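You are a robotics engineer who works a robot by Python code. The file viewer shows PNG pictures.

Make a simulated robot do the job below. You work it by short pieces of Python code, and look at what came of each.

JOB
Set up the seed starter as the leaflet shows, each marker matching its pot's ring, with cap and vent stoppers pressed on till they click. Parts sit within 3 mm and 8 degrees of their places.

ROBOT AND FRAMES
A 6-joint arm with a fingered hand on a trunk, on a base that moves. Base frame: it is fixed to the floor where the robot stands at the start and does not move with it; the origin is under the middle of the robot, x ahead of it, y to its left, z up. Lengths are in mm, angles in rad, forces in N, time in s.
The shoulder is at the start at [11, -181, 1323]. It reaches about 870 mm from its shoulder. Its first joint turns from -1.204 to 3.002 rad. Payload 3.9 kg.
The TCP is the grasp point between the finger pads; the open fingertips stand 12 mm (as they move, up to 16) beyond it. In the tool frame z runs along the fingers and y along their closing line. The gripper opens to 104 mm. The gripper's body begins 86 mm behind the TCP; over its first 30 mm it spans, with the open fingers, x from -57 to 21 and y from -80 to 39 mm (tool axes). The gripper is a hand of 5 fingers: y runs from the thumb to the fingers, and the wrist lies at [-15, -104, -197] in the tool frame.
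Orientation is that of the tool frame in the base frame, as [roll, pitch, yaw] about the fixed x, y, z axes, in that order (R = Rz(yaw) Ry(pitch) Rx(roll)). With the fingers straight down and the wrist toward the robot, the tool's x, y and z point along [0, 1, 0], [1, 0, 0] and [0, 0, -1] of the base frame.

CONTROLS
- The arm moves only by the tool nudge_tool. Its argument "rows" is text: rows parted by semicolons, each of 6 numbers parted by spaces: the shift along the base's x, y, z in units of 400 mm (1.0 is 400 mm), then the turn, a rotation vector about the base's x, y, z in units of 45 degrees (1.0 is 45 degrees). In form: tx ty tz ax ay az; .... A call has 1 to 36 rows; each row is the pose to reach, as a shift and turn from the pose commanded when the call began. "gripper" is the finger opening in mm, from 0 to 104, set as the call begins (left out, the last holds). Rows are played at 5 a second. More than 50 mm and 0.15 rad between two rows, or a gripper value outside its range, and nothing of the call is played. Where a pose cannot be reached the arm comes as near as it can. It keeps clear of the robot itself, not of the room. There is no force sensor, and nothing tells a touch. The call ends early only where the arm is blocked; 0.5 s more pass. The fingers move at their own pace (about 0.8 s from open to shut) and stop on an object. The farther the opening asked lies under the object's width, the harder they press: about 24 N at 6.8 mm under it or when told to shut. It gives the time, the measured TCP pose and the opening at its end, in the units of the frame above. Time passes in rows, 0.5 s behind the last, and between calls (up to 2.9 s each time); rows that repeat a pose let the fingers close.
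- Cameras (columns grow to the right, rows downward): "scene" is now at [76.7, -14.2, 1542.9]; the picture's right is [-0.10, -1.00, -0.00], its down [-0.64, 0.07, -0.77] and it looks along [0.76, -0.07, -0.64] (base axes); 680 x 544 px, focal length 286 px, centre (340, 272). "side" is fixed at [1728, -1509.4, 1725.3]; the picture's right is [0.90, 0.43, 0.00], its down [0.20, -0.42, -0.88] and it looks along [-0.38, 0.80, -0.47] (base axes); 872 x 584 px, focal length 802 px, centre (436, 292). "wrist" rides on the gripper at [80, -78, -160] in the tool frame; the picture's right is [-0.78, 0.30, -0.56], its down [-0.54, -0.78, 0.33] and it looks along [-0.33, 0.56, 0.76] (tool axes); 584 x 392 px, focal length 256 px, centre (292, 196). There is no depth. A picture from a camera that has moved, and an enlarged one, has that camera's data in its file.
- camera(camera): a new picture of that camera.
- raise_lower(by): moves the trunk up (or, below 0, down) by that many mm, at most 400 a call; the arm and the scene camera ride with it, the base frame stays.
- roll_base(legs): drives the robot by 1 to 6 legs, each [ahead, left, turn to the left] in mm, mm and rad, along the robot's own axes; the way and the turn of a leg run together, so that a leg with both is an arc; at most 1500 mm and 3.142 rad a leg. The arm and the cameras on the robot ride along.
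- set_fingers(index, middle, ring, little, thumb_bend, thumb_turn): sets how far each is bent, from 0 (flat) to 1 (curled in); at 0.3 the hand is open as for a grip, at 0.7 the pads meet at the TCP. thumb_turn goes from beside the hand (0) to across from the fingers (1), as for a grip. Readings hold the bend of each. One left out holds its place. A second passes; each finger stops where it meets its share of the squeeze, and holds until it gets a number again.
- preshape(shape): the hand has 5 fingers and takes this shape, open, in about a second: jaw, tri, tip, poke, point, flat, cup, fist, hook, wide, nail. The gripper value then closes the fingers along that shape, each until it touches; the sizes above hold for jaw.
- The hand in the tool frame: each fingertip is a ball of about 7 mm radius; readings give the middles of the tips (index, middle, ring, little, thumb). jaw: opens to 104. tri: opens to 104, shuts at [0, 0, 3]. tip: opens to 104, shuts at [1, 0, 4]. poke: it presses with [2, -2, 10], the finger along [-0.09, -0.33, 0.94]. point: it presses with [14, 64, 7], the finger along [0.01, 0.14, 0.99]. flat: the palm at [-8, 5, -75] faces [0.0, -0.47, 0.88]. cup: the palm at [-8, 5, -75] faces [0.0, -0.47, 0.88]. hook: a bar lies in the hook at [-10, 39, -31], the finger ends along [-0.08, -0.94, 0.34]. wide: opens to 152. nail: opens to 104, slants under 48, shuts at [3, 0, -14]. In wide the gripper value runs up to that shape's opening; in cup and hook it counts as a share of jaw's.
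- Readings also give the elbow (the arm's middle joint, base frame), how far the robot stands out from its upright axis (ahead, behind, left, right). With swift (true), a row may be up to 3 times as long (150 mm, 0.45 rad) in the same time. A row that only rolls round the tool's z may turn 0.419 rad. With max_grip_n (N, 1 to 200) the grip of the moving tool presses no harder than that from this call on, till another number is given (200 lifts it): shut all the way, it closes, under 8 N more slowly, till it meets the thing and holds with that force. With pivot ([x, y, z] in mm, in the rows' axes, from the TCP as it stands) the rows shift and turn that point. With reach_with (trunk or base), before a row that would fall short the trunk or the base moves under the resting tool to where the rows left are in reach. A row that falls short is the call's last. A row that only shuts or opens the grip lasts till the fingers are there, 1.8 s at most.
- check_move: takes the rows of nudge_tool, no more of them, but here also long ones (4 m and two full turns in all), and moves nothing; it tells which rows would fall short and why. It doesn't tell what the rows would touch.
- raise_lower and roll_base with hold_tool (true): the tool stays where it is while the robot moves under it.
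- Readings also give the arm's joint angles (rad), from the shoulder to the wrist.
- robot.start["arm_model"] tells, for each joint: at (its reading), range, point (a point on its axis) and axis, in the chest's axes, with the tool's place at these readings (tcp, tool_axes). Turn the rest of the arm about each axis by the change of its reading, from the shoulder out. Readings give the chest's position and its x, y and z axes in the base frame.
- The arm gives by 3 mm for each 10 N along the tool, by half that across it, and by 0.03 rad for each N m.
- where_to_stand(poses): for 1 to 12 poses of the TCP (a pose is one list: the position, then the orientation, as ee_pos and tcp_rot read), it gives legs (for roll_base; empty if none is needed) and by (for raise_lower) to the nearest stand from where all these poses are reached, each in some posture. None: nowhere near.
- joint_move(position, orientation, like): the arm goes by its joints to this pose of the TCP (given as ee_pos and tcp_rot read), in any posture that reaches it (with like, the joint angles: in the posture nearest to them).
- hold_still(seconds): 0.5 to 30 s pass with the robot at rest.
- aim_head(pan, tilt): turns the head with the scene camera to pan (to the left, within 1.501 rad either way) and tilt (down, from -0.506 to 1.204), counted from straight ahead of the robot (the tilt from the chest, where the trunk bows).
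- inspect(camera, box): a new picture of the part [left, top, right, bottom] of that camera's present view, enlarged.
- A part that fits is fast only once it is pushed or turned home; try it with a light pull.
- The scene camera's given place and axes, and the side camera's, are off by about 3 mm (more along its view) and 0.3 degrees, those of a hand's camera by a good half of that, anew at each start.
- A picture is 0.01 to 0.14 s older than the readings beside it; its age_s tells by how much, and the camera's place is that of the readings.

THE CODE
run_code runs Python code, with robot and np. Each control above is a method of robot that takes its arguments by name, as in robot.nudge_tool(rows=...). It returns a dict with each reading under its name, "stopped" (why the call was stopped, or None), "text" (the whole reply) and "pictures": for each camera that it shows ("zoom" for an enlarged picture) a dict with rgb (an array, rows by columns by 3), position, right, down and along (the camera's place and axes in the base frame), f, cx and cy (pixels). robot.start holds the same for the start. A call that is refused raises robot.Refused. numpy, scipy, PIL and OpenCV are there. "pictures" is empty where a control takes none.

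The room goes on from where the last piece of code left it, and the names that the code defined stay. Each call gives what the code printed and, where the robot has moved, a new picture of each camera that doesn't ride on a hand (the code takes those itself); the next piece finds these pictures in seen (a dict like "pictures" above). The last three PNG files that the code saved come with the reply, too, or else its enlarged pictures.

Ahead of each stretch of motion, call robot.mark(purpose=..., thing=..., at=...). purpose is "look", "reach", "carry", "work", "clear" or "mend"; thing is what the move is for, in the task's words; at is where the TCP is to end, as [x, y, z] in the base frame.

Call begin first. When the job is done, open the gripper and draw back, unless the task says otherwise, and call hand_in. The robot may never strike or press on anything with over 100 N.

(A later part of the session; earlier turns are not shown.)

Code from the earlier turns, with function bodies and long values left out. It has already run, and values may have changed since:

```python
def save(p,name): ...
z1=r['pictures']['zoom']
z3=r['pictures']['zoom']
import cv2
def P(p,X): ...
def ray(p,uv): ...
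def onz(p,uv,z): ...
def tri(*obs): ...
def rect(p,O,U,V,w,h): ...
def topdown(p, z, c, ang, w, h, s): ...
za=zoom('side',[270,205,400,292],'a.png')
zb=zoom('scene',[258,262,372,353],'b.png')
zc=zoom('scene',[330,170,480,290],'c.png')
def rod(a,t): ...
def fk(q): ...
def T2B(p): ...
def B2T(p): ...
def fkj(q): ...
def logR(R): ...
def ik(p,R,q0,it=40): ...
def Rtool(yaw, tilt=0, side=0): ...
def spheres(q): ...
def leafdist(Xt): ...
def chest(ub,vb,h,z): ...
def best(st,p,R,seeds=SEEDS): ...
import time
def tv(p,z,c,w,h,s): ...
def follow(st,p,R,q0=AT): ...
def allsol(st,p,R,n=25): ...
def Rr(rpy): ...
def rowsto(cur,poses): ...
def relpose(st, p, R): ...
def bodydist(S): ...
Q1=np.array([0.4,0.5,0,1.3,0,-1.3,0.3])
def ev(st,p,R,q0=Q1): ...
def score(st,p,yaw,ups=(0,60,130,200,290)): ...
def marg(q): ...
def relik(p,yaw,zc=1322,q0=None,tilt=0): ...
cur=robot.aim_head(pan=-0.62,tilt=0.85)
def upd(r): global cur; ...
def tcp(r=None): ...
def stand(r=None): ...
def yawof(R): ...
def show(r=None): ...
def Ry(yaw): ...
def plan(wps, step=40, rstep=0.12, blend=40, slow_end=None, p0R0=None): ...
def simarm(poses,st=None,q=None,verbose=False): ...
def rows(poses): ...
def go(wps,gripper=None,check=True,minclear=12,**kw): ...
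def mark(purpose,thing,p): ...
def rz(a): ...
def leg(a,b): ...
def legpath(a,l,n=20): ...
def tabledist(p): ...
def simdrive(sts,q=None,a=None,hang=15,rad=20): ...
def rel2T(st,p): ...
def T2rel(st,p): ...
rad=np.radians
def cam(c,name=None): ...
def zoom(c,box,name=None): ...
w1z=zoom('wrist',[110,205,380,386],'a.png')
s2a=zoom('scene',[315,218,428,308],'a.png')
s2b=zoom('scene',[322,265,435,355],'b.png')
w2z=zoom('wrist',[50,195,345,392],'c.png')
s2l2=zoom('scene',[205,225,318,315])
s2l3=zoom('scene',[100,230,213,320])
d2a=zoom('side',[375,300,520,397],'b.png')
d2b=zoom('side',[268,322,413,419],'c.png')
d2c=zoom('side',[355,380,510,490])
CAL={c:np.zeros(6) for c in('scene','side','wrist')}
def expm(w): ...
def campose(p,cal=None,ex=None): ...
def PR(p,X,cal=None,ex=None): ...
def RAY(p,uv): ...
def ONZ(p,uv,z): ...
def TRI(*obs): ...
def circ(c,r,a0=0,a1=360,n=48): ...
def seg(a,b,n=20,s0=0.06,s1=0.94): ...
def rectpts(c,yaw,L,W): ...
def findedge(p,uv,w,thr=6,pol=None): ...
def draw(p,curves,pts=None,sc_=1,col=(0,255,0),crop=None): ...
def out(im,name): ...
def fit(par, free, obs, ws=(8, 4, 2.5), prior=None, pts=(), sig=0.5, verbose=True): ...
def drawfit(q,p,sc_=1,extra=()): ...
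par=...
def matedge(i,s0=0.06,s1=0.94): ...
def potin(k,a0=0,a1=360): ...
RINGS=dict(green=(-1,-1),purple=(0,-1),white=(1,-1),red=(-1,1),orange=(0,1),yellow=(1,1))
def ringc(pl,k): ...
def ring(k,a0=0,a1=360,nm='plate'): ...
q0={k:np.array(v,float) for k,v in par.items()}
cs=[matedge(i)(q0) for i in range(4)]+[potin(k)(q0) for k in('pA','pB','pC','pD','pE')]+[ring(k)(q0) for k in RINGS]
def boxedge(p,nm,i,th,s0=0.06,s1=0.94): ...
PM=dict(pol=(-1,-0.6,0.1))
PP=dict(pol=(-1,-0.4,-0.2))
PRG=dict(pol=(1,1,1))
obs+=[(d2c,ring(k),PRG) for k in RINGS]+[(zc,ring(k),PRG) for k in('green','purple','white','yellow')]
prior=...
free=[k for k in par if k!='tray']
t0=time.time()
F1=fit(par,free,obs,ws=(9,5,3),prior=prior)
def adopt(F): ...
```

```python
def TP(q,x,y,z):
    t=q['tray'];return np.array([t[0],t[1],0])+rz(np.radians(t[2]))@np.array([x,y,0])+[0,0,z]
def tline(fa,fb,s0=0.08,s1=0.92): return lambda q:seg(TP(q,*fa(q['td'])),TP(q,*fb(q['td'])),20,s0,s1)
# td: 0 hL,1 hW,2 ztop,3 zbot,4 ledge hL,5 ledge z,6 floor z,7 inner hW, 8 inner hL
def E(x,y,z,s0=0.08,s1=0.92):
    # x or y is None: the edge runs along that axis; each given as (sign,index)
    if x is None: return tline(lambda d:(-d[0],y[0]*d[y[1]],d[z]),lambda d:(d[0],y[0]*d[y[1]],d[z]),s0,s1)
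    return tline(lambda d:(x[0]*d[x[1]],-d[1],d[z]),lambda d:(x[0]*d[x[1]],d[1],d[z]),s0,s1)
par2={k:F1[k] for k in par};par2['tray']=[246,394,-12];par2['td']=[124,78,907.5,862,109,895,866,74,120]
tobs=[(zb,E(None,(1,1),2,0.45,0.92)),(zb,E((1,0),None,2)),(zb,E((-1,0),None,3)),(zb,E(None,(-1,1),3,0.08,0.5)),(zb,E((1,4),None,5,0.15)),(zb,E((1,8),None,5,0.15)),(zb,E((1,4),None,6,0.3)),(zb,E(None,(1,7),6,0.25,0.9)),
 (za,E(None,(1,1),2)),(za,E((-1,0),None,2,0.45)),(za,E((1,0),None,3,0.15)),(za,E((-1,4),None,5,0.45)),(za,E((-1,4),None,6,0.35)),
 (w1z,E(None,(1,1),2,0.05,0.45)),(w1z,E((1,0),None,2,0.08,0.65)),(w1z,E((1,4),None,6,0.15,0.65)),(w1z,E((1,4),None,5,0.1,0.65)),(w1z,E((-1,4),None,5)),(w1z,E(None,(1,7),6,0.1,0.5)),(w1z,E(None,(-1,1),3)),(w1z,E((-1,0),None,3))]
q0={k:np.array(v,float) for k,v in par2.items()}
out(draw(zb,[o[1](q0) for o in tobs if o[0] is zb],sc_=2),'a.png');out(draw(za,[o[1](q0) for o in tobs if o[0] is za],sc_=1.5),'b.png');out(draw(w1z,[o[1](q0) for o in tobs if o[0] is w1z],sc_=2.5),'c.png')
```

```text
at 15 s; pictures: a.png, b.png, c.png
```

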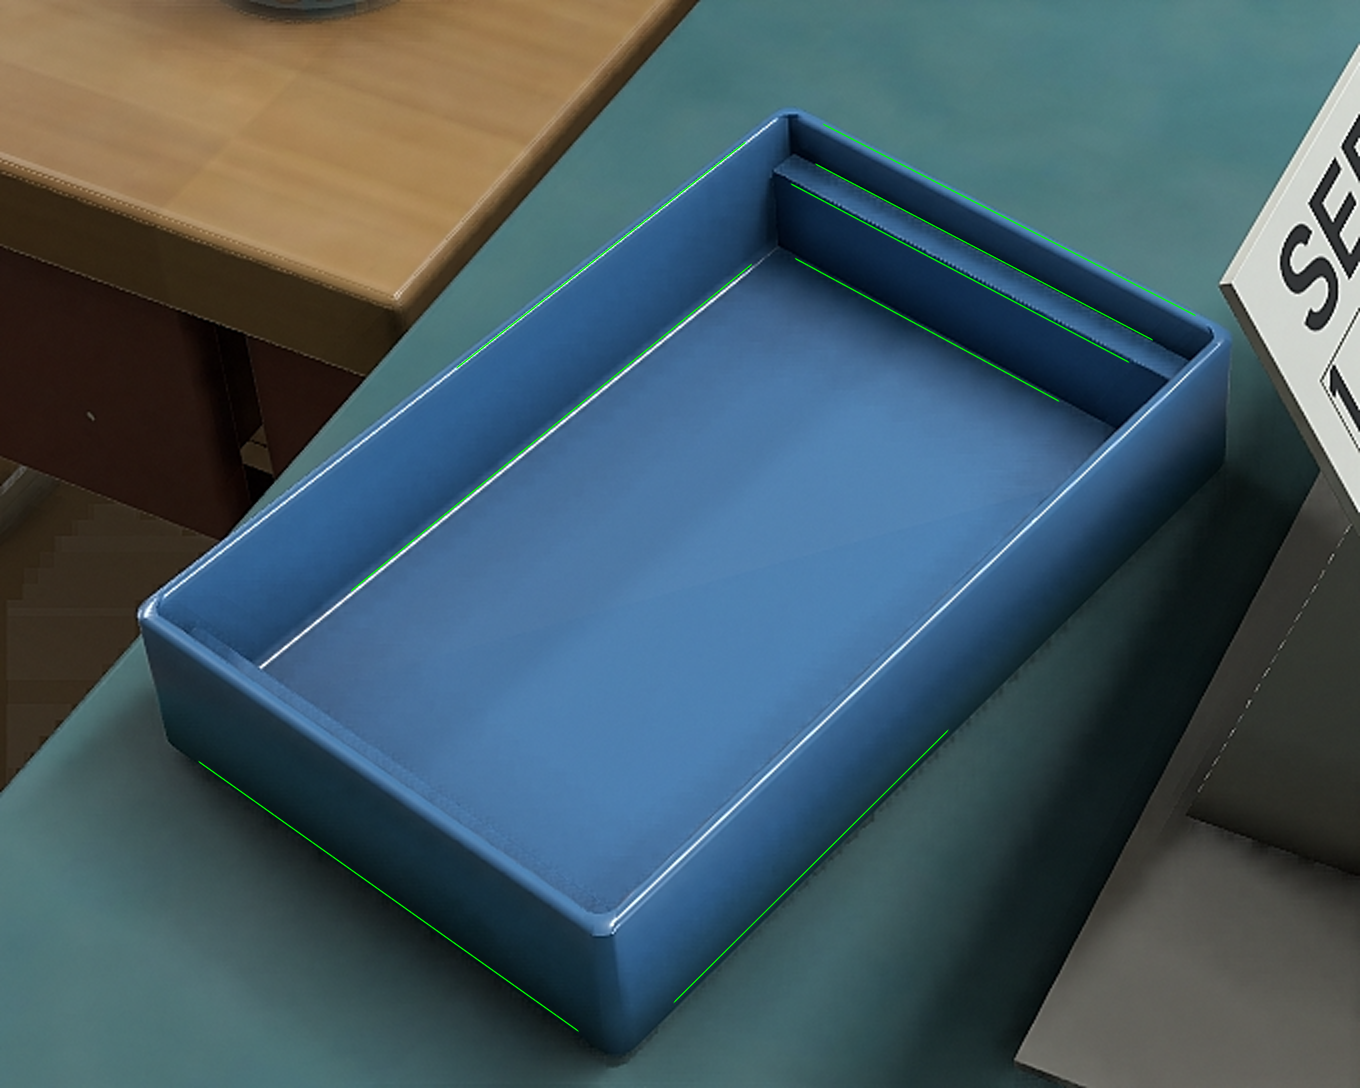

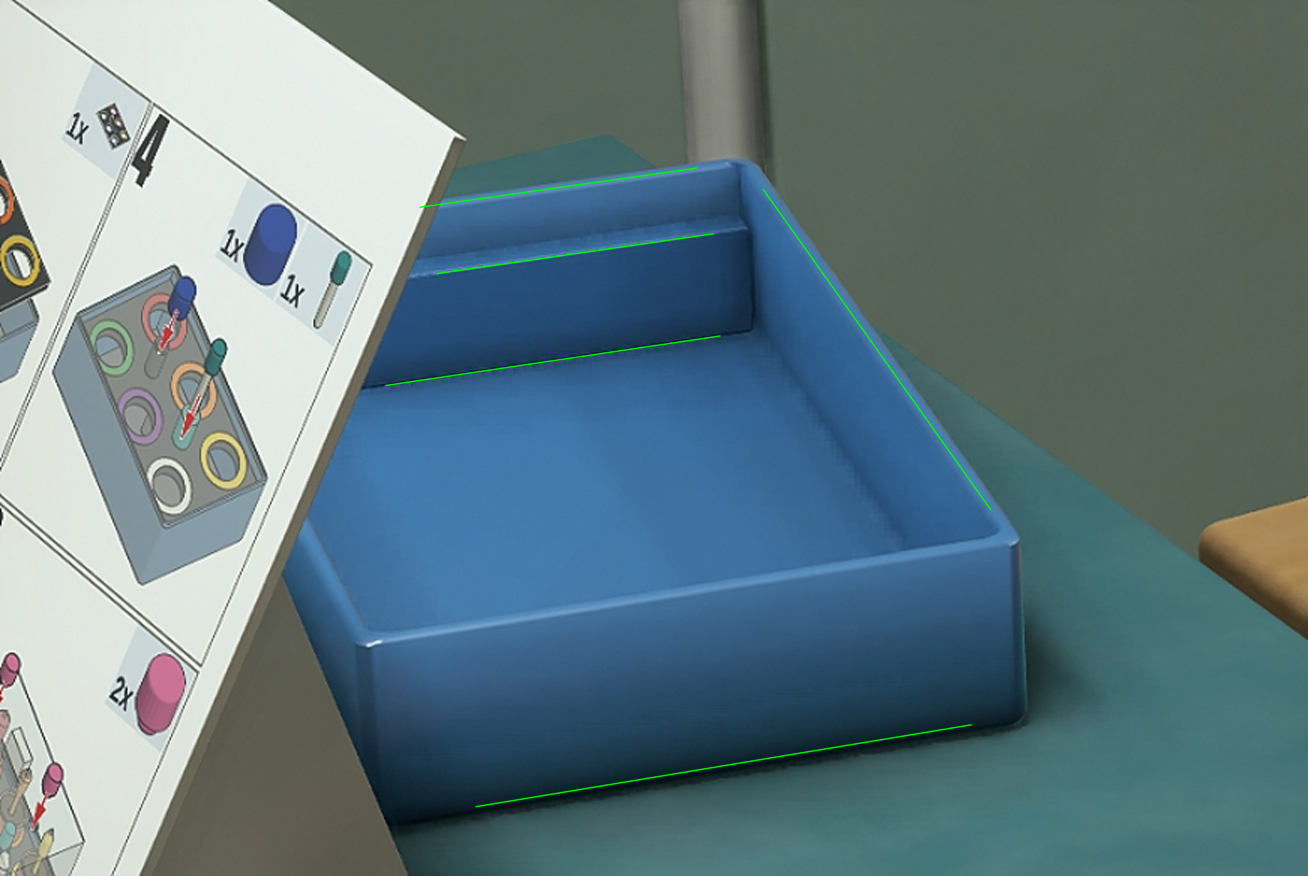

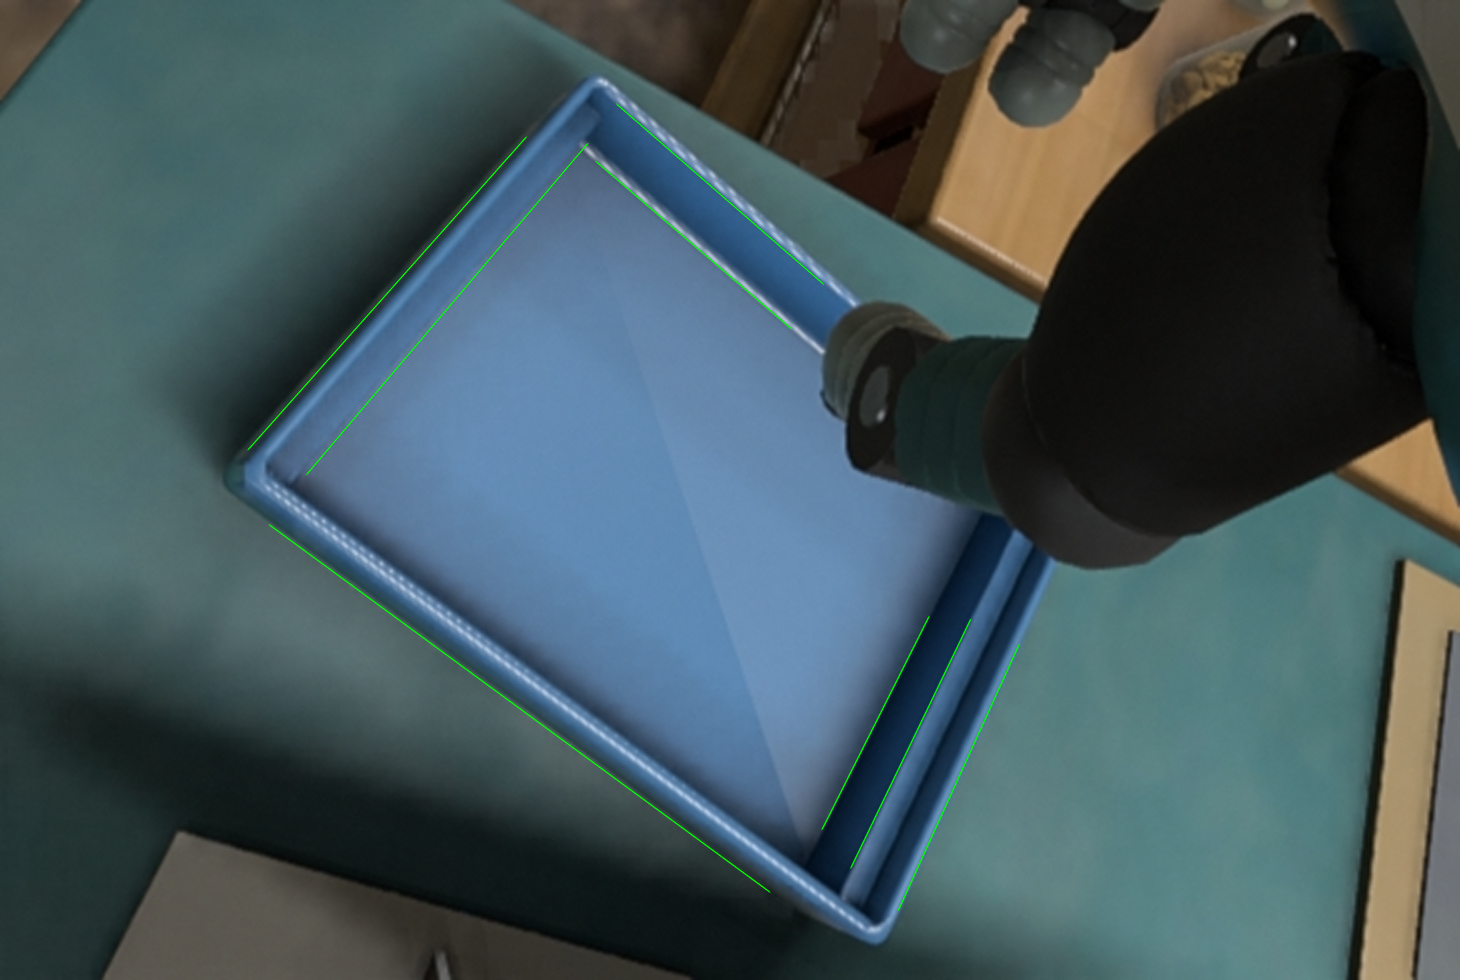

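```python
mark('reach','mat',(742,412,886))
go([((742.3,412.5,935),Ry(89.75))])
w3=cam('wrist','a.png');w3['shot']='w3'
def wzoom(X,half,c='wrist',name=None,shot=None,base=None):
    b=base or cam(c);uv=PR(b,np.array(X,float));H,W=b['rgb'].shape[:2];hx=half;hy=half*H/W
    x0=np.clip(uv[0]-hx,0,W-2*hx);y0=np.clip(uv[1]-hy,0,H-2*hy)
    z=zoom(c,[x0,y0,x0+2*hx,y0+2*hy],name);z['shot']=shot;return z
w3z=wzoom((742,412,885),75,name='b.png',shot='w3')
d3=wzoom((742,412,905),73,'side','c.png')
print(cur['fingertips'])
```

```text
t 17.6 tcp [740.6 412.2 934.1] yaw 89.70 zaxis [-0.003, 0.0026, -1.0] grip 36.9 stand (590.4 -342.4 119.77 1322) q [0.592, 0.483, 0.0, 1.114, 0.194, -1.126, 0.349]
[[8.8, 25.3, 4.9], [-9.4, 24.8, 3.1], [-24.6, -7.0, -54.3], [-37.2, -7.5, -60.7], [0.4, -25.1, 3.6]]
at 18 s; pictures: scene, side, a.png, b.png, c.png
```

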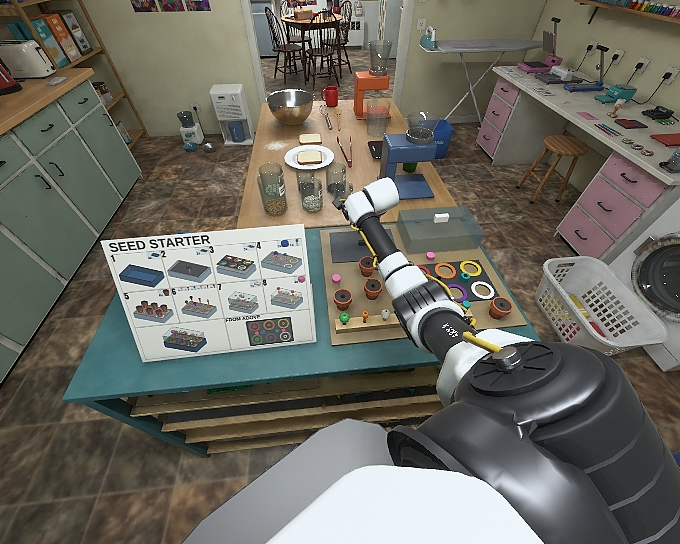

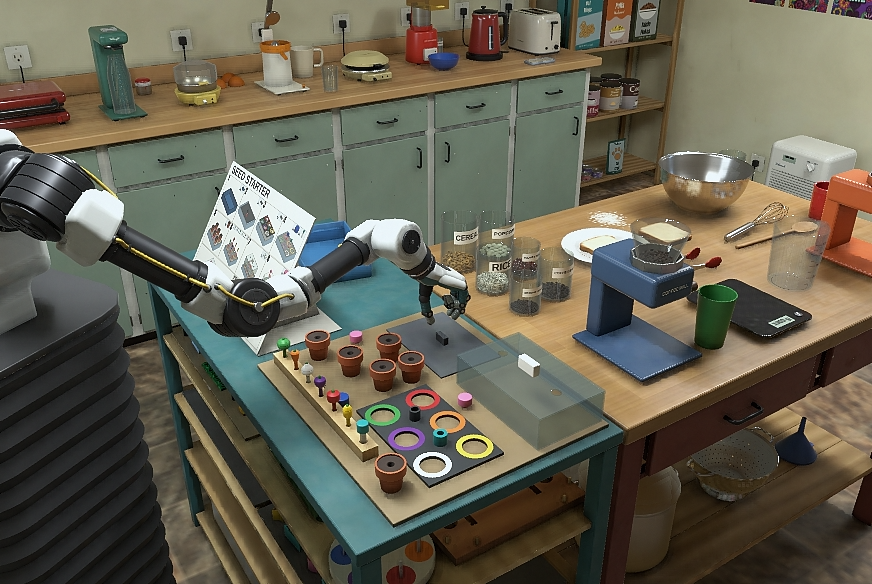

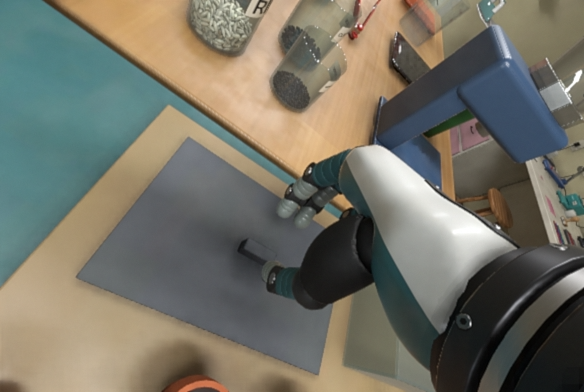

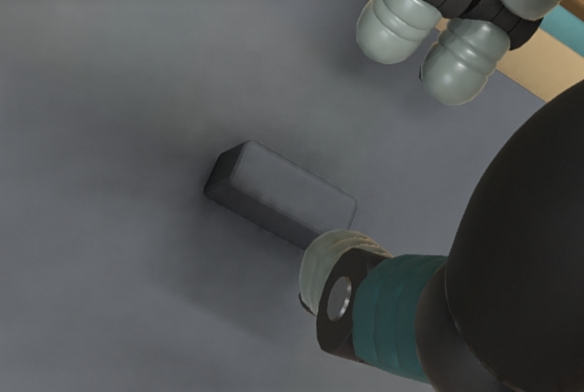

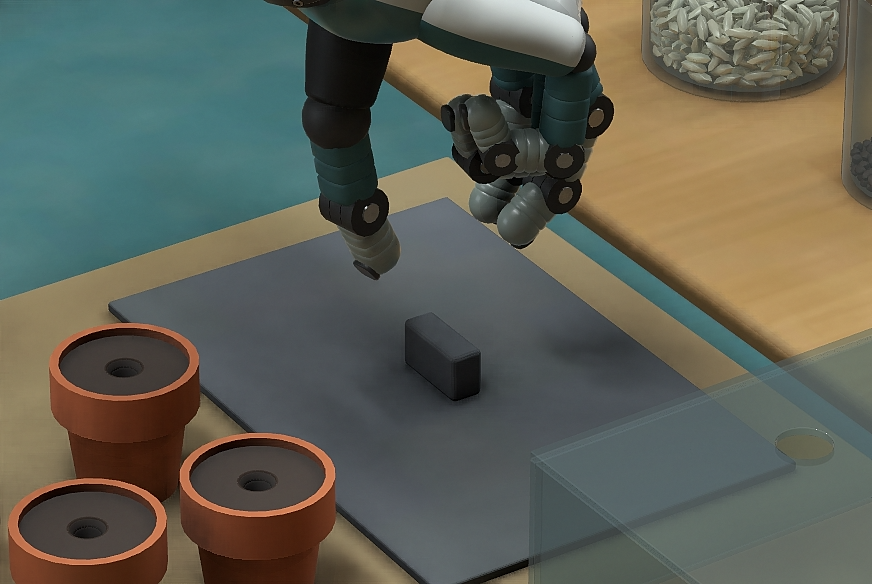

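```python
def tips(r=None):
    r=r or cur;p,R=tcp(r);return p+np.array(r['fingertips'])@R.T
def sph(p,c,r,a0=0,a1=360,n=40):
    # outline of a ball as seen from picture p; angle 0 = picture right, counter-clockwise
    o,R=campose(p);d=c-o;D=np.linalg.norm(d);d=d/D;e1_=R[:,0]-d*(R[:,0]@d);e1_/=np.linalg.norm(e1_);e2_=np.cross(e1_,d)
    t=np.radians(np.linspace(a0,a1,n));rr=r*np.sqrt(1-(r/D)**2)
    return c-d*r*r/D+rr*(np.cos(t)[:,None]*e1_+np.sin(t)[:,None]*e2_)
def boxw(c,yaw,L,W,H):
    t=rectpts(c,yaw,L,W);b=[x-[0,0,H] for x in t];return [np.array(t+t[:1]),np.array(b+b[:1])]+[np.array([x,y]) for x,y in zip(t,b)]
st_w3=dict(cur)
w3t=wzoom(tcp()[0],60,shot='w3');w3m=zoom('wrist',[40,125,400,392]);w3m['shot']='w3'
m=F1['mat'];tb=boxw([m[0],m[1],m[2]+18],m[3],32,12,18)+boxw(m[:3],m[3],m[4],m[5],3)[:1]
out(draw(w3t,[sph(w3t,c,7) for c in tips()[[0,1,4]]]+tb,sc_=2),'a.png');out(draw(d3,[sph(d3,c,7) for c in tips()[[0,1,4]]]+tb,sc_=1.5),'b.png');out(draw(w3m,tb,sc_=2),'c.png')
```

```text
at 18 s; pictures: a.png, b.png, c.png
```

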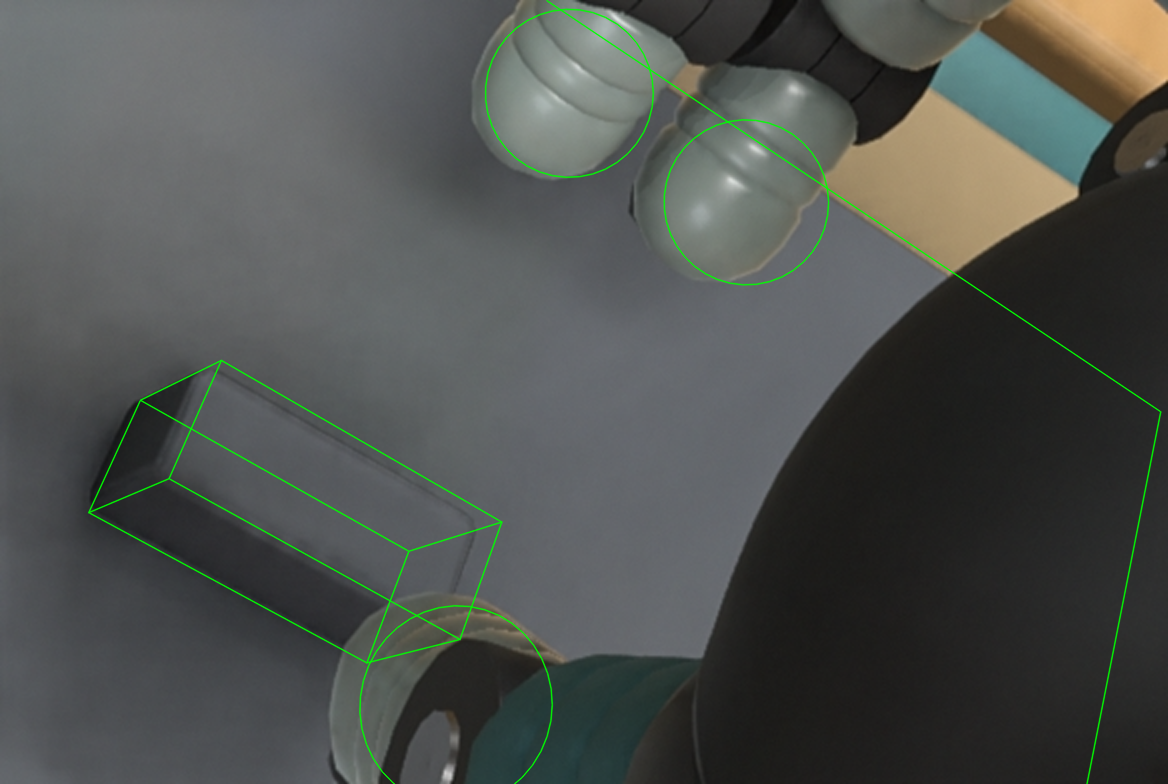

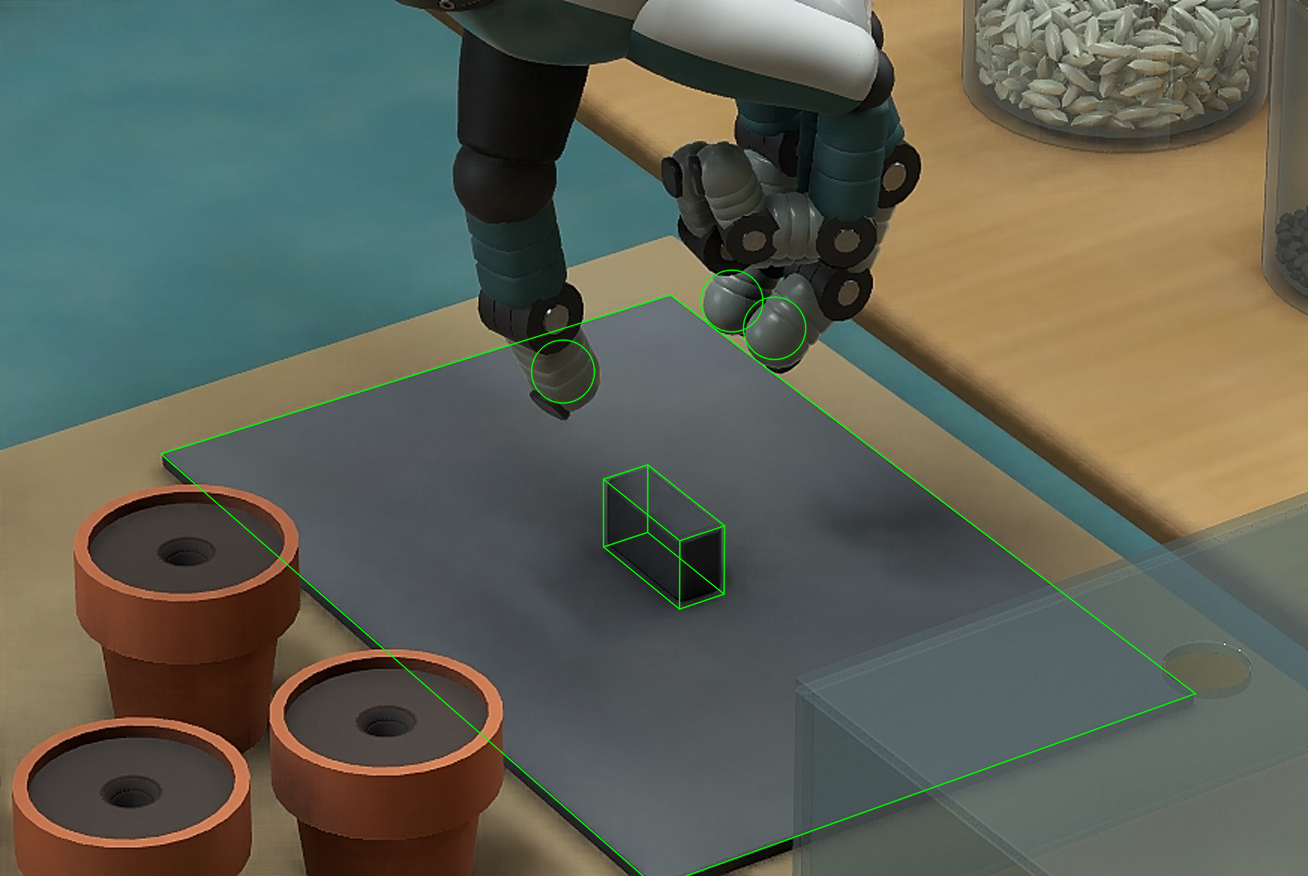

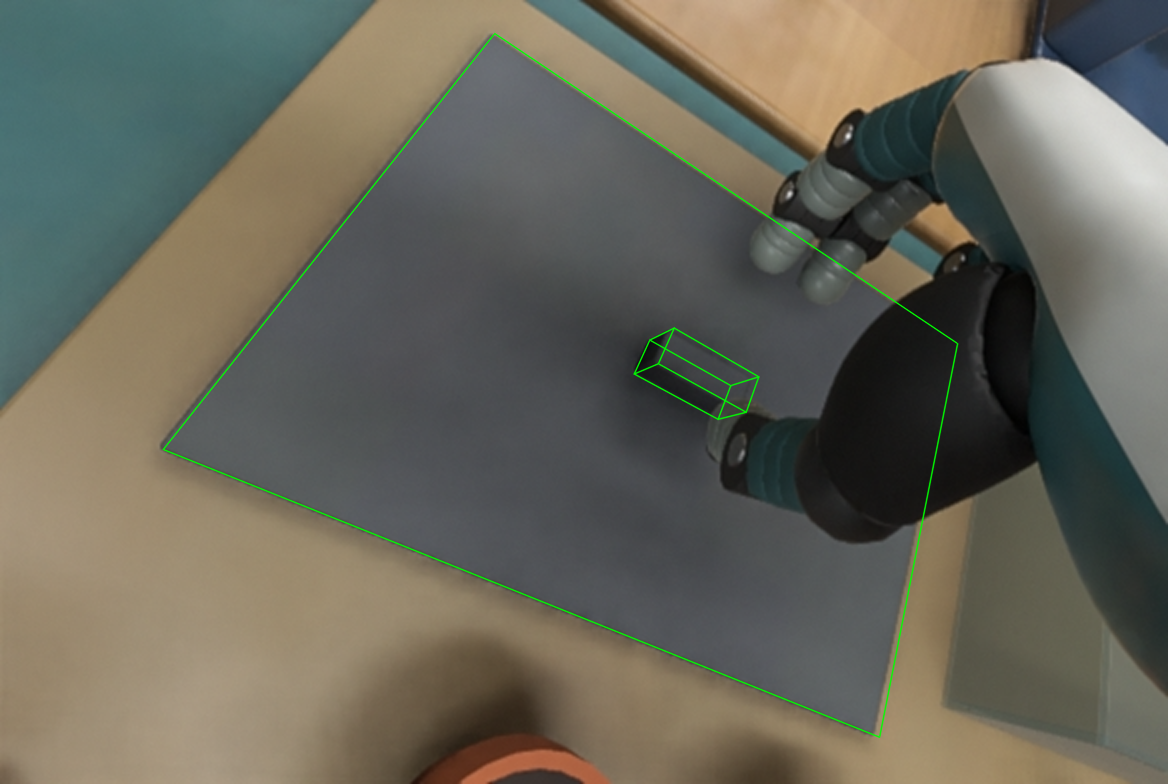

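```python
def hold(n=3,**kw):
    r=upd(robot.nudge_tool(rows='; '.join(['0 0 0 0 0 0']*n),**kw));show();print('   tips',np.array(r['fingertips'])[[0,1,4]].tolist(),r['bend']);return r
go([((742.0,412.5,887.5),Ry(89.75))],step=25)
hold(1,gripper=0,max_grip_n=20)
w4=zoom('wrist',[40,100,440,368],'a.png');w4['shot']='w4';st_w4=dict(cur)
d4=wzoom((742,412,895),73,'side','b.png')
```

```text
t 18.7 tcp [743.2 413.5 886.7] yaw 89.75 zaxis [0.006, 0.0006, -1.0] grip 36.9 stand (590.4 -342.4 119.77 1322) q [0.593, 0.45, 0.0, 0.972, 0.161, -0.991, 0.337]
t 20.7 tcp [743.3 413.3 886.7] yaw 89.64 zaxis [0.006, -0.0016, -1.0] grip 8.4 stand (590.4 -342.4 119.77 1322) q [0.593, 0.45, 0.0, 0.972, 0.161, -0.991, 0.337]
   tips [[9.2, 7.4, 3.9], [-9.0, 8.2, 2.8], [0.7, -12.5, 1.8]] [0.69, 0.7, 0.97, 0.98, 0.65, 1.0]
at 21 s; pictures: scene, side, a.png, b.png
```

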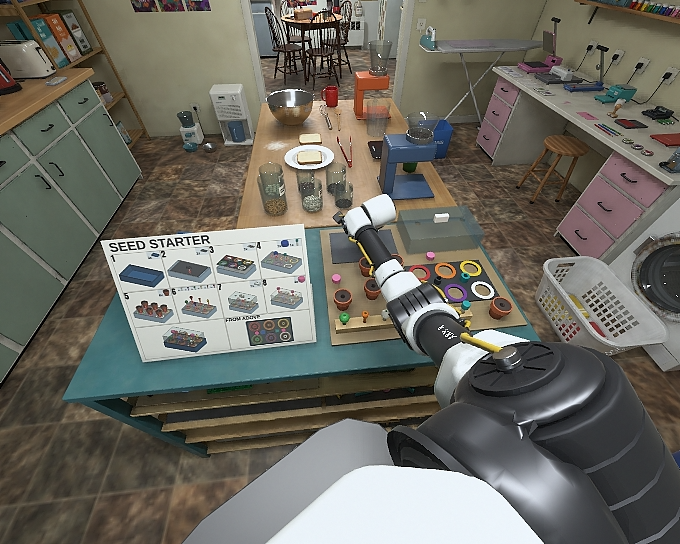

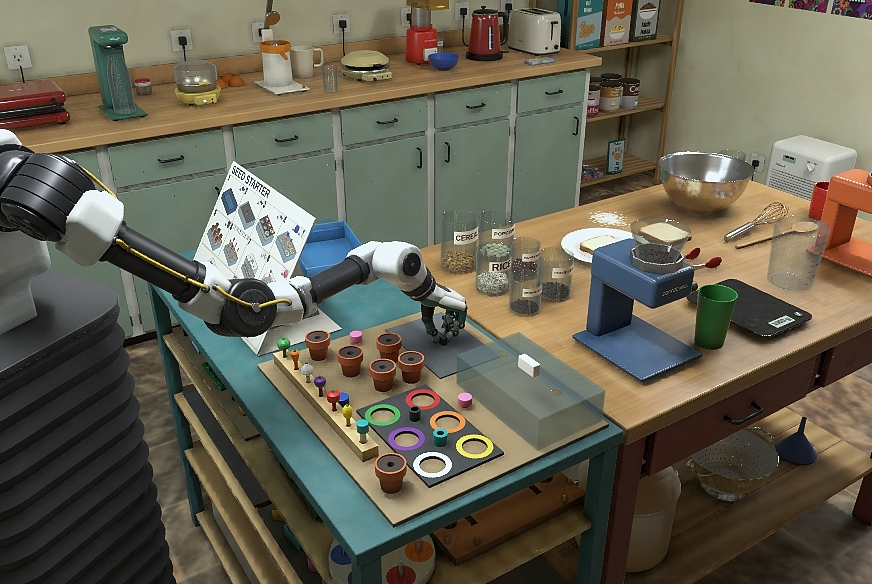

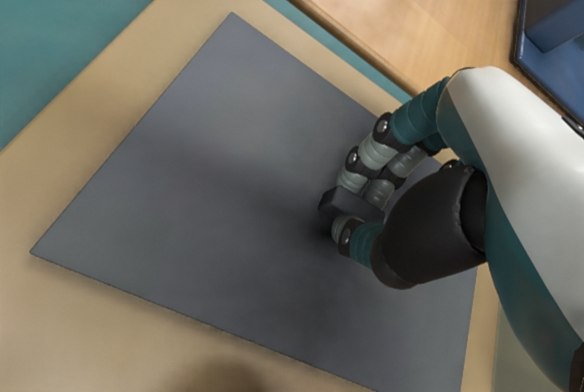

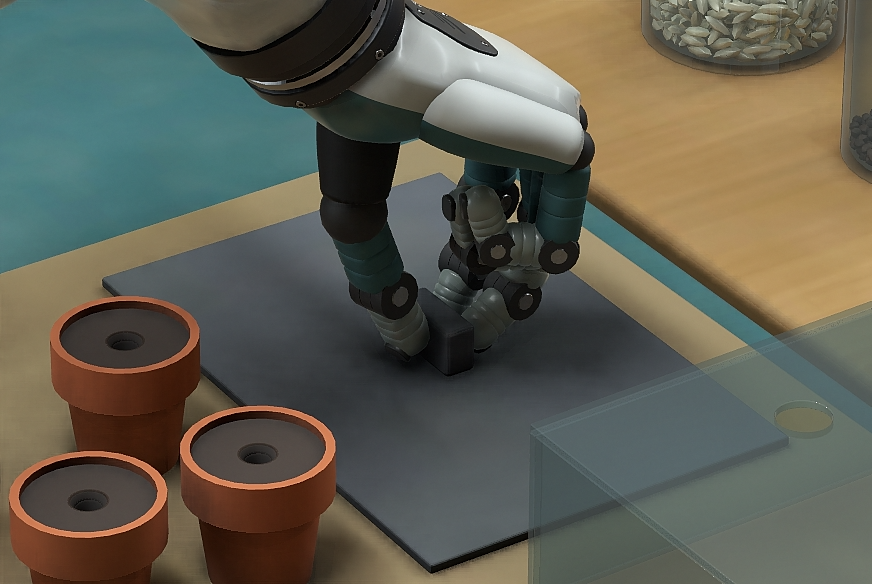

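```python
def pathscore(st,wps,q0=None):
    q=Q1 if q0 is None else q0;m=np.array([1e9]*4)
    for p,R in wps:
        o=ev(st,np.array(p,float),R,q)
        if o is None:return None
        q=o[2];m=np.minimum(m,[o[0],o[1],marg(q),q[3]])
    return m
res=[]
Cc=np.array([246,394,0.])
for ub in (-340,-400,-460):
  for vb in (50,150,250,350):
    for h in (30,40,50,60,70):
        st=(ub,vb,rad(h),1322)
        m=pathscore(st,[(Cc+[0,dv,z],Ry(78)) for dv,z in[(0,885),(0,910),(0,935),(15,980),(30,1050),(30,1130),(30,1190)]])
        if m is not None and m[0]>10 and m[1]>10:print(ub,vb,h,m,T2rel(st,Cc).round())
```

```text
-340 150 40 [10.11 13.5   0.14  1.14] [ 606. -190.    0.]
-340 250 40 [10.4  33.38  0.    1.44] [ 541. -266.    0.]
at 21 s; pictures: none, as the robot has not moved
```

```python
st=(-340,200,rad(40),1322);q=Q1
for dv,z in[(0,885),(0,910),(0,935),(15,980),(30,1050),(30,1130),(30,1190)]:
    c,Rc=chest(*st);q,ok=ik(Rc.T@(Cc+[0,dv,z]-c),Rc.T@Ry(78),q,60);S=spheres(q);X=S[:,:3]@Rc.T+c;d=leafdist(X)-S[:,3]
    print(z,ok,q,d[14:].round())
print(X.round()[14:])
for ub in (-340,-400):
  for vb in (350,450,550,650,750):
    for h in (-20,0,10,20,30,40):
        st=(ub,vb,rad(h),1322)
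        m=pathscore(st,[(Cc+[0,dv,z],Ry(-102)) for dv,z in[(0,885),(0,935),(0,1050),(0,1130),(0,1180)]],np.array([0.6,0.2,0,1,-1.3,-1.3,1.5]))
        if m is not None and m[1]>0:print(ub,vb,h,m,T2rel(st,Cc).round())
```

```text
885 True [ 0.52  0.15  0.    1.31  0.55 -1.33 -0.7 ] [ 29.  43.  60.  69.  28.  27.  85. 125. 170. 217. 106. 108. 174.]
910 True [ 0.53  0.16  0.    1.37  0.55 -1.4  -0.66] [ 21.  38.  57.  67.  17.  15.  72. 113. 158. 204.  94.  96. 162.]
935 True [ 0.55  0.16  0.    1.43  0.55 -1.46 -0.63] [ 18.  38.  60.  71.  15.  10.  61. 100. 145. 192.  85.  86. 149.]
980 True [ 0.62  0.14  0.    1.47  0.52 -1.56 -0.58] [ 42.  66.  90. 100.  45.  40.  70.  98. 138. 183.  96.  97. 140.]
1050 True [ 0.74  0.11  0.    1.51  0.5  -1.7  -0.51] [ 90. 117. 144. 153. 105. 101. 107. 117. 143. 180. 134. 136. 129.]
1130 True [ 0.87  0.12  0.    1.54  0.52 -1.86 -0.44] [147. 176. 205. 213. 174. 171. 162. 155. 163. 187. 187. 190. 138.]
1190 True [ 1.    0.12  0.    1.52  0.53 -1.96 -0.4 ] [197. 227. 257. 263. 229. 228. 212. 198. 195. 209. 235. 240. 169.]
[[ 157.  324. 1347.]
 [ 172.  337. 1374.]
 [ 187.  349. 1402.]
 [ 175.  357. 1405.]
 [ 239.  319. 1387.]
 [ 249.  313. 1384.]
 [ 246.  350. 1345.]
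 [ 251.  377. 1310.]
 [ 261.  411. 1275.]
 [ 268.  445. 1245.]
 [ 152.  364. 1350.]
 [ 186.  357. 1350.]
 [ 236.  375. 1245.]]
at 21 s; pictures: none, as the robot has not moved
```

```python
print(TRI((z1,(378,30)),(z3,(213,274)),(s2l3|{'cam':'scene'},(2,68))),TRI((z1,(601,186)),(z3,(352,37)),(s2l2,(594,-2))))
print(TRI((za,(311,94)),(z3,(352,37))),TRI((za,(302,91)),(z3,(352,37))),TRI((zb,(609,142)),(z1,(378,30))))
HELD=[]
_sph0=spheres
def spheres(q):
    S=_sph0(q)
    if len(HELD):
        t,R,_,_=fkj(q);S=np.vstack([S,[[*(t+R@np.array(h[:3],float)),h[3]] for h in HELD]])
    return S
HELD=[(x,y,16,4) for x in np.linspace(-107,107,7) for y in (-71,-24,24,71)]
for st in [(-340,200,40),(-350,200,42),(-360,220,42),(-370,250,40),(-380,250,42),(-400,280,40)]:
    s=(st[0],st[1],rad(st[2]),1322)
    print(st,pathscore(s,[(Cc+[0,dv,z],Ry(78)) for dv,z in[(0,885),(0,910),(0,935),(15,980),(30,1050),(30,1130),(30,1180)]]),T2rel(s,Cc).round())
```

```text
(array([ 149.49,  218.73, 1123.38]), [[-0.5, 0.3], [-0.3, -0.1], [0.4, -0.7]]) (array([ 569.86,  230.07, 1123.66]), [[-1.6, 0.4], [-0.6, 0.3], [1.7, -2.3]])
(array([ 572.35,  230.55, 1123.41]), [[-1.9, 1.7], [-0.5, -0.5]]) (array([ 569.88,  229.49, 1124.21]), [[-0.1, 0.1], [-0.0, -0.0]]) (array([ 148.91,  219.56, 1123.42]), [[0.4, 0.4], [0.2, -0.1]])
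(-340, 200, 40) [10.22 14.12  0.07  1.31] [ 574. -228.    0.]
(-350, 200, 42) [10.33 26.81  0.08  1.3 ] [ 573. -255.    0.]
(-360, 220, 42) [10.28 38.31  0.08  1.31] [ 567. -276.    0.]
(-370, 250, 40) [10.02 44.41  0.07  1.29] [ 564. -286.    0.]
(-380, 250, 42) [10.09 54.81  0.09  1.27] [ 562. -312.    0.]
(-400, 280, 40) [ 9.64 64.22  0.11  1.18] [ 568. -328.    0.]
at 21 s; pictures: none, as the robot has not moved
```

```python
def carrypose(stT,pT,yawT,st=None):
    st=st or stand();return rel2T(st,T2rel(stT,pT)),Ry(yawT-np.degrees(stT[2])+np.degrees(st[2]))
def route(a,b):
    # between a stand at the table's front and one at its left end, round the corner
    front,left=(a,b) if a[1]<-300 else (b,a)
    hf=front[2];hl=left[2];extra=(hf-hl)-np.clip(hf-hl,-9,rad(80))
    s=[(front[0],front[1],hf),(10,-348,hf-extra),(-352,10,hl),(left[0],left[1],hl)]
    return s[1:] if a[1]<-300 else s[::-1][1:]
stT=(-360,220,rad(42))
cp=carrypose(stT,(246,424,1180),78);print(cp[0],yawof(cp[1]))
p0,R0=tcp()
wp=[(p0+[0,0,130],R0),(np.array([700,370,1170.]),Ry(112)),cp]
poses=plan(wp);o=simarm(poses);print(len(poses),o)
print(simdrive(route(stand(),stT),o[1]))
mark('carry','mat',(246,394,885))
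go(wp)
print(np.array(cur['fingertips'])[[0,1,4]].tolist())
w5=zoom('wrist',[40,100,440,368],'a.png');w5['shot']='w5';st_w5=dict(cur)
d5=wzoom(tcp()[0],100,'side','b.png')
```

```text
[ 519.46  293.1  1180.  ] 155.76611080084348
16 (array([30.06, 86.52,  0.08]), array([ 0.97,  0.24,  0.  ,  1.53,  0.63, -1.93, -0.39]))
([[283.25948566783677, 506.6273261519534, 0.0], [320.1314585103164, 447.73662279638444, -1.357274679945443], [134.57226873154107, 161.41345820112366, 0.0]], array([ 46.,  34., 188., 306.]))
t 24.4 tcp [ 519.   291.7 1181.2] yaw 155.94 zaxis [0.0028, -0.0001, -1.0] grip 6.6 stand (590.4 -342.4 119.77 1322) q [0.956, 0.255, 0.0, 1.583, 0.646, -1.958, -0.37]
[[10.0, 8.0, 4.0], [-9.0, 8.2, 2.8], [1.7, -13.3, 2.1]]
at 24 s; pictures: scene, side, a.png, b.png
```

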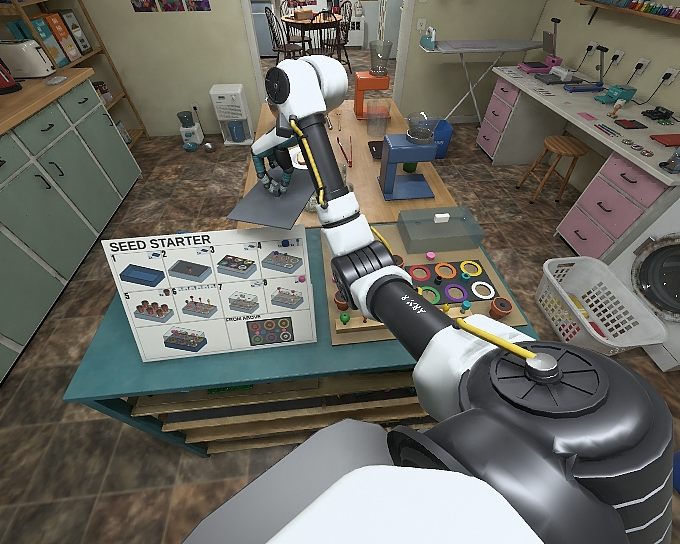

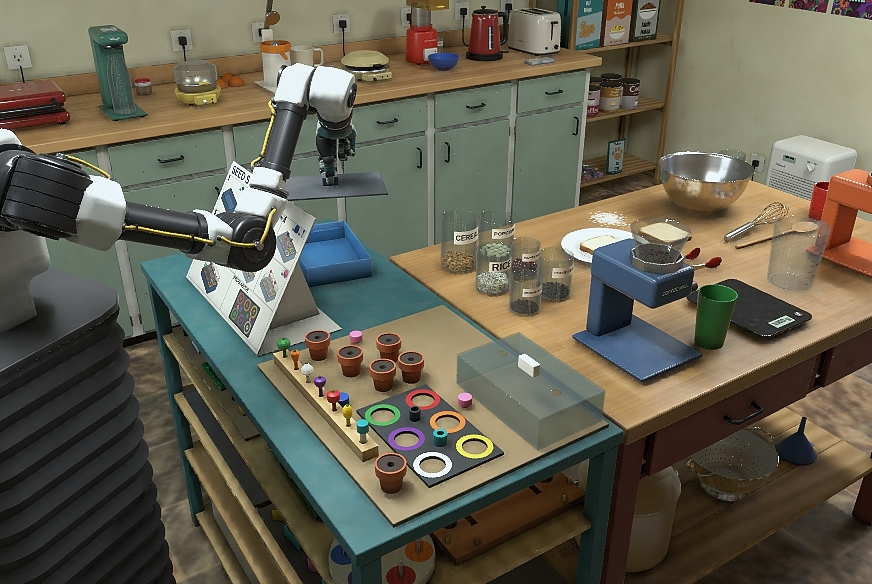

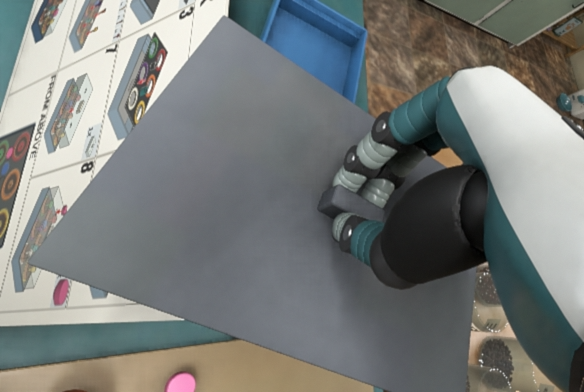

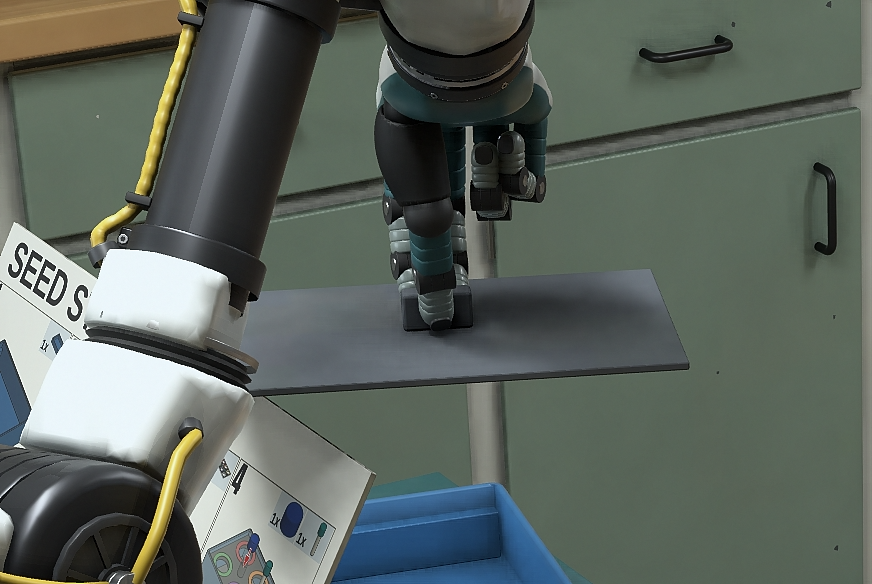

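```python
def held(h,st):
    # h: x,y,z (tool frame, z down) , rot vector in deg (in a frame with z up: X=-tool x, Y=tool y)
    p,R=tcp(st);F=R@np.diag([-1.,1,-1]);return p+R@h[:3],F@expm(np.radians(h[3:6]))
def hbox(p,st,i,L,W,th,nm='h',s0=0.06,s1=0.94,z0=0):
    def f(q):
        c,R=held(q[nm],st);cs=[c+R@np.array([a*L/2,b*W/2,z0]) for a,b in[(-1,-1),(1,-1),(1,1),(-1,1)]];a,b=cs[i],cs[(i+1)%4]
        outw=np.cross(b-a,R[:,2]);dz=R[:,2]*(th if (campose(p)[0]-a)@outw>0 else 0)
        return seg(a-dz,b-dz,20,s0,s1)
    return f
s5=wzoom(tcp()[0],60,'scene',shot='s5')
def matobs(w,st,op={}): return [(w,hbox(w,st,3,214,142,3),op),(w,hbox(w,st,0,214,142,3,s1=0.75),op),(w,hbox(w,st,2,214,142,3,s0=0.58,s1=0.97),op),(w,hbox(w,st,1,214,142,3,s0=0.2,s1=0.5),op)]
o4=matobs(w4,st_w4,PM);H4=fit(dict(h=[0,-2,15,0,0,0]),['h'],o4,ws=(9,5,3))
o5=matobs(w5,st_w5)
H5=fit(dict(h=H4['h']+[0,0,0,0,-2,0]),['h'],o5,ws=(9,5,3))
out(drawfit(H5,w5,2),'a.png')
ex=[hbox(s5,st_w5,i,214,142,3)(H5) for i in range(4)];out(draw(s5,ex),'b.png')
ex=[hbox(d5,st_w5,i,214,142,3)(H5) for i in range(4)];out(draw(d5,ex),'c.png')
```

```text
h [ 1.86 -3.35 16.07  0.15  0.41  0.22] +- [0.11, 0.06, 0.21, 0.33, 0.23, 0.06]
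res [(20, 0.04), (18, 0.08), (20, 0.02), (20, 0.04)]
h [ 2.33 -1.42 15.96 -1.55  0.11  1.89] +- [0.12, 0.06, 0.23, 0.35, 0.24, 0.06]
res [(19, 0.06), (19, 0.11), (20, 0.06), (20, 0.11)]
at 24 s; pictures: a.png, b.png, c.png
```

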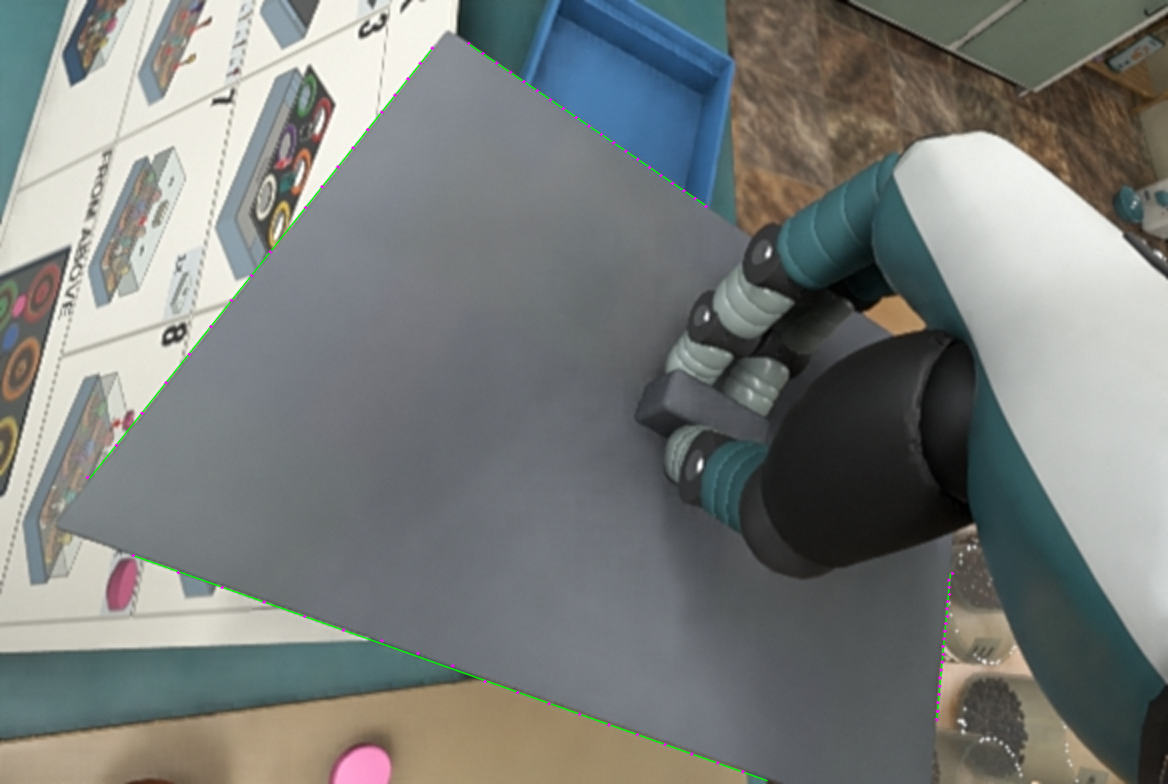

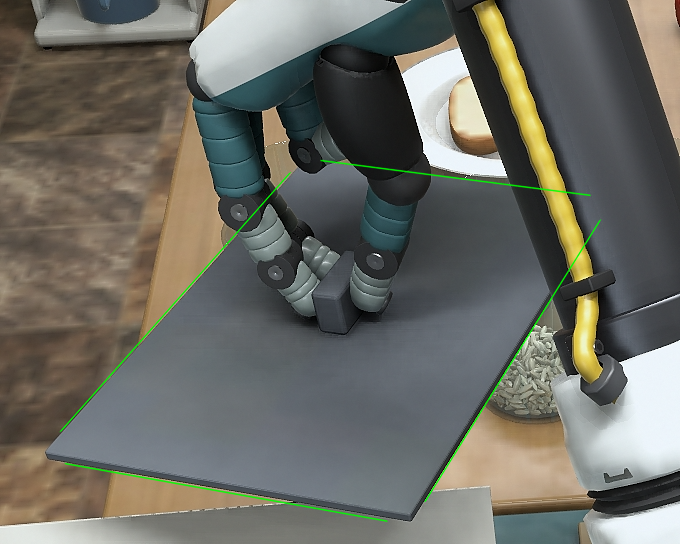

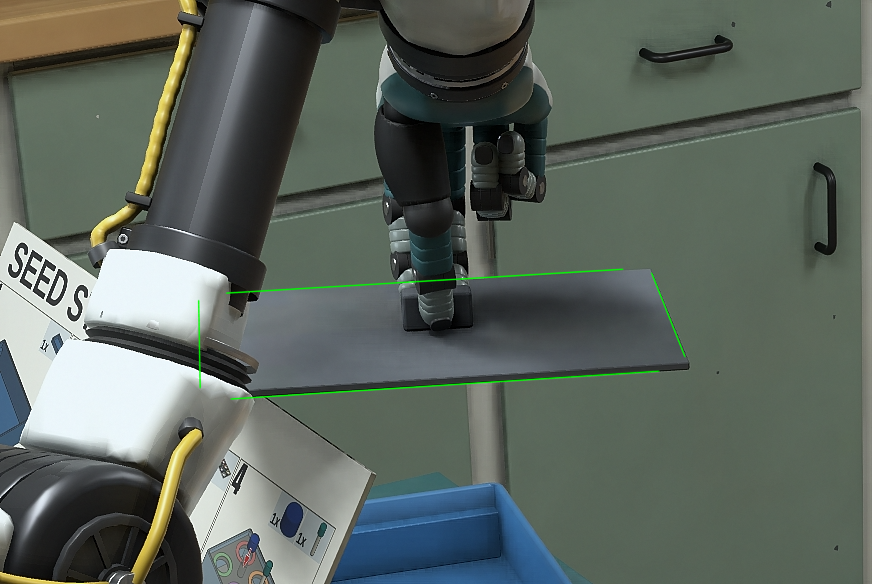

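```python
def drive(sts,minleaf=15):
    legs,m=simdrive(sts);assert m[0]>30 and m[1]>minleaf and m[2]>60,m
    upd(robot.roll_base(legs=legs));show();print('clear',m,cur.get('cut short'))
drive(route(stand(),stT))
w6=zoom('wrist',[40,100,440,368],'a.png');w6['shot']='w6';st_w6=dict(cur)
s6=wzoom((246,394,890),60,'scene','b.png',shot='s6')
s6m=wzoom(tcp()[0],60,'scene',shot='s6');d6m=wzoom(tcp()[0],73,'side','c.png')
H6=fit(dict(h=H5['h']),['h'],matobs(w6,st_w6),ws=(9,5,3))
```

```text
t 32.9 tcp [ 223.9  440.1 1181.8] yaw 79.50 zaxis [-0.0015, -0.0024, -1.0] grip 6.1 stand (-376.0 227.1 43.39 1322) q [0.958, 0.257, 0.0, 1.581, 0.648, -1.958, -0.368]
clear [ 46.  40. 188. 306.] leg 2
h [-0.88 -3.79 21.08 -2.62 -0.64 -0.1 ] +- [0.13, 0.07, 0.26, 0.35, 0.27, 0.07]
res [(20, 0.11), (18, 0.13), (18, 0.08), (20, 0.04)]
at 33 s; pictures: scene, side, a.png, b.png, c.png
```

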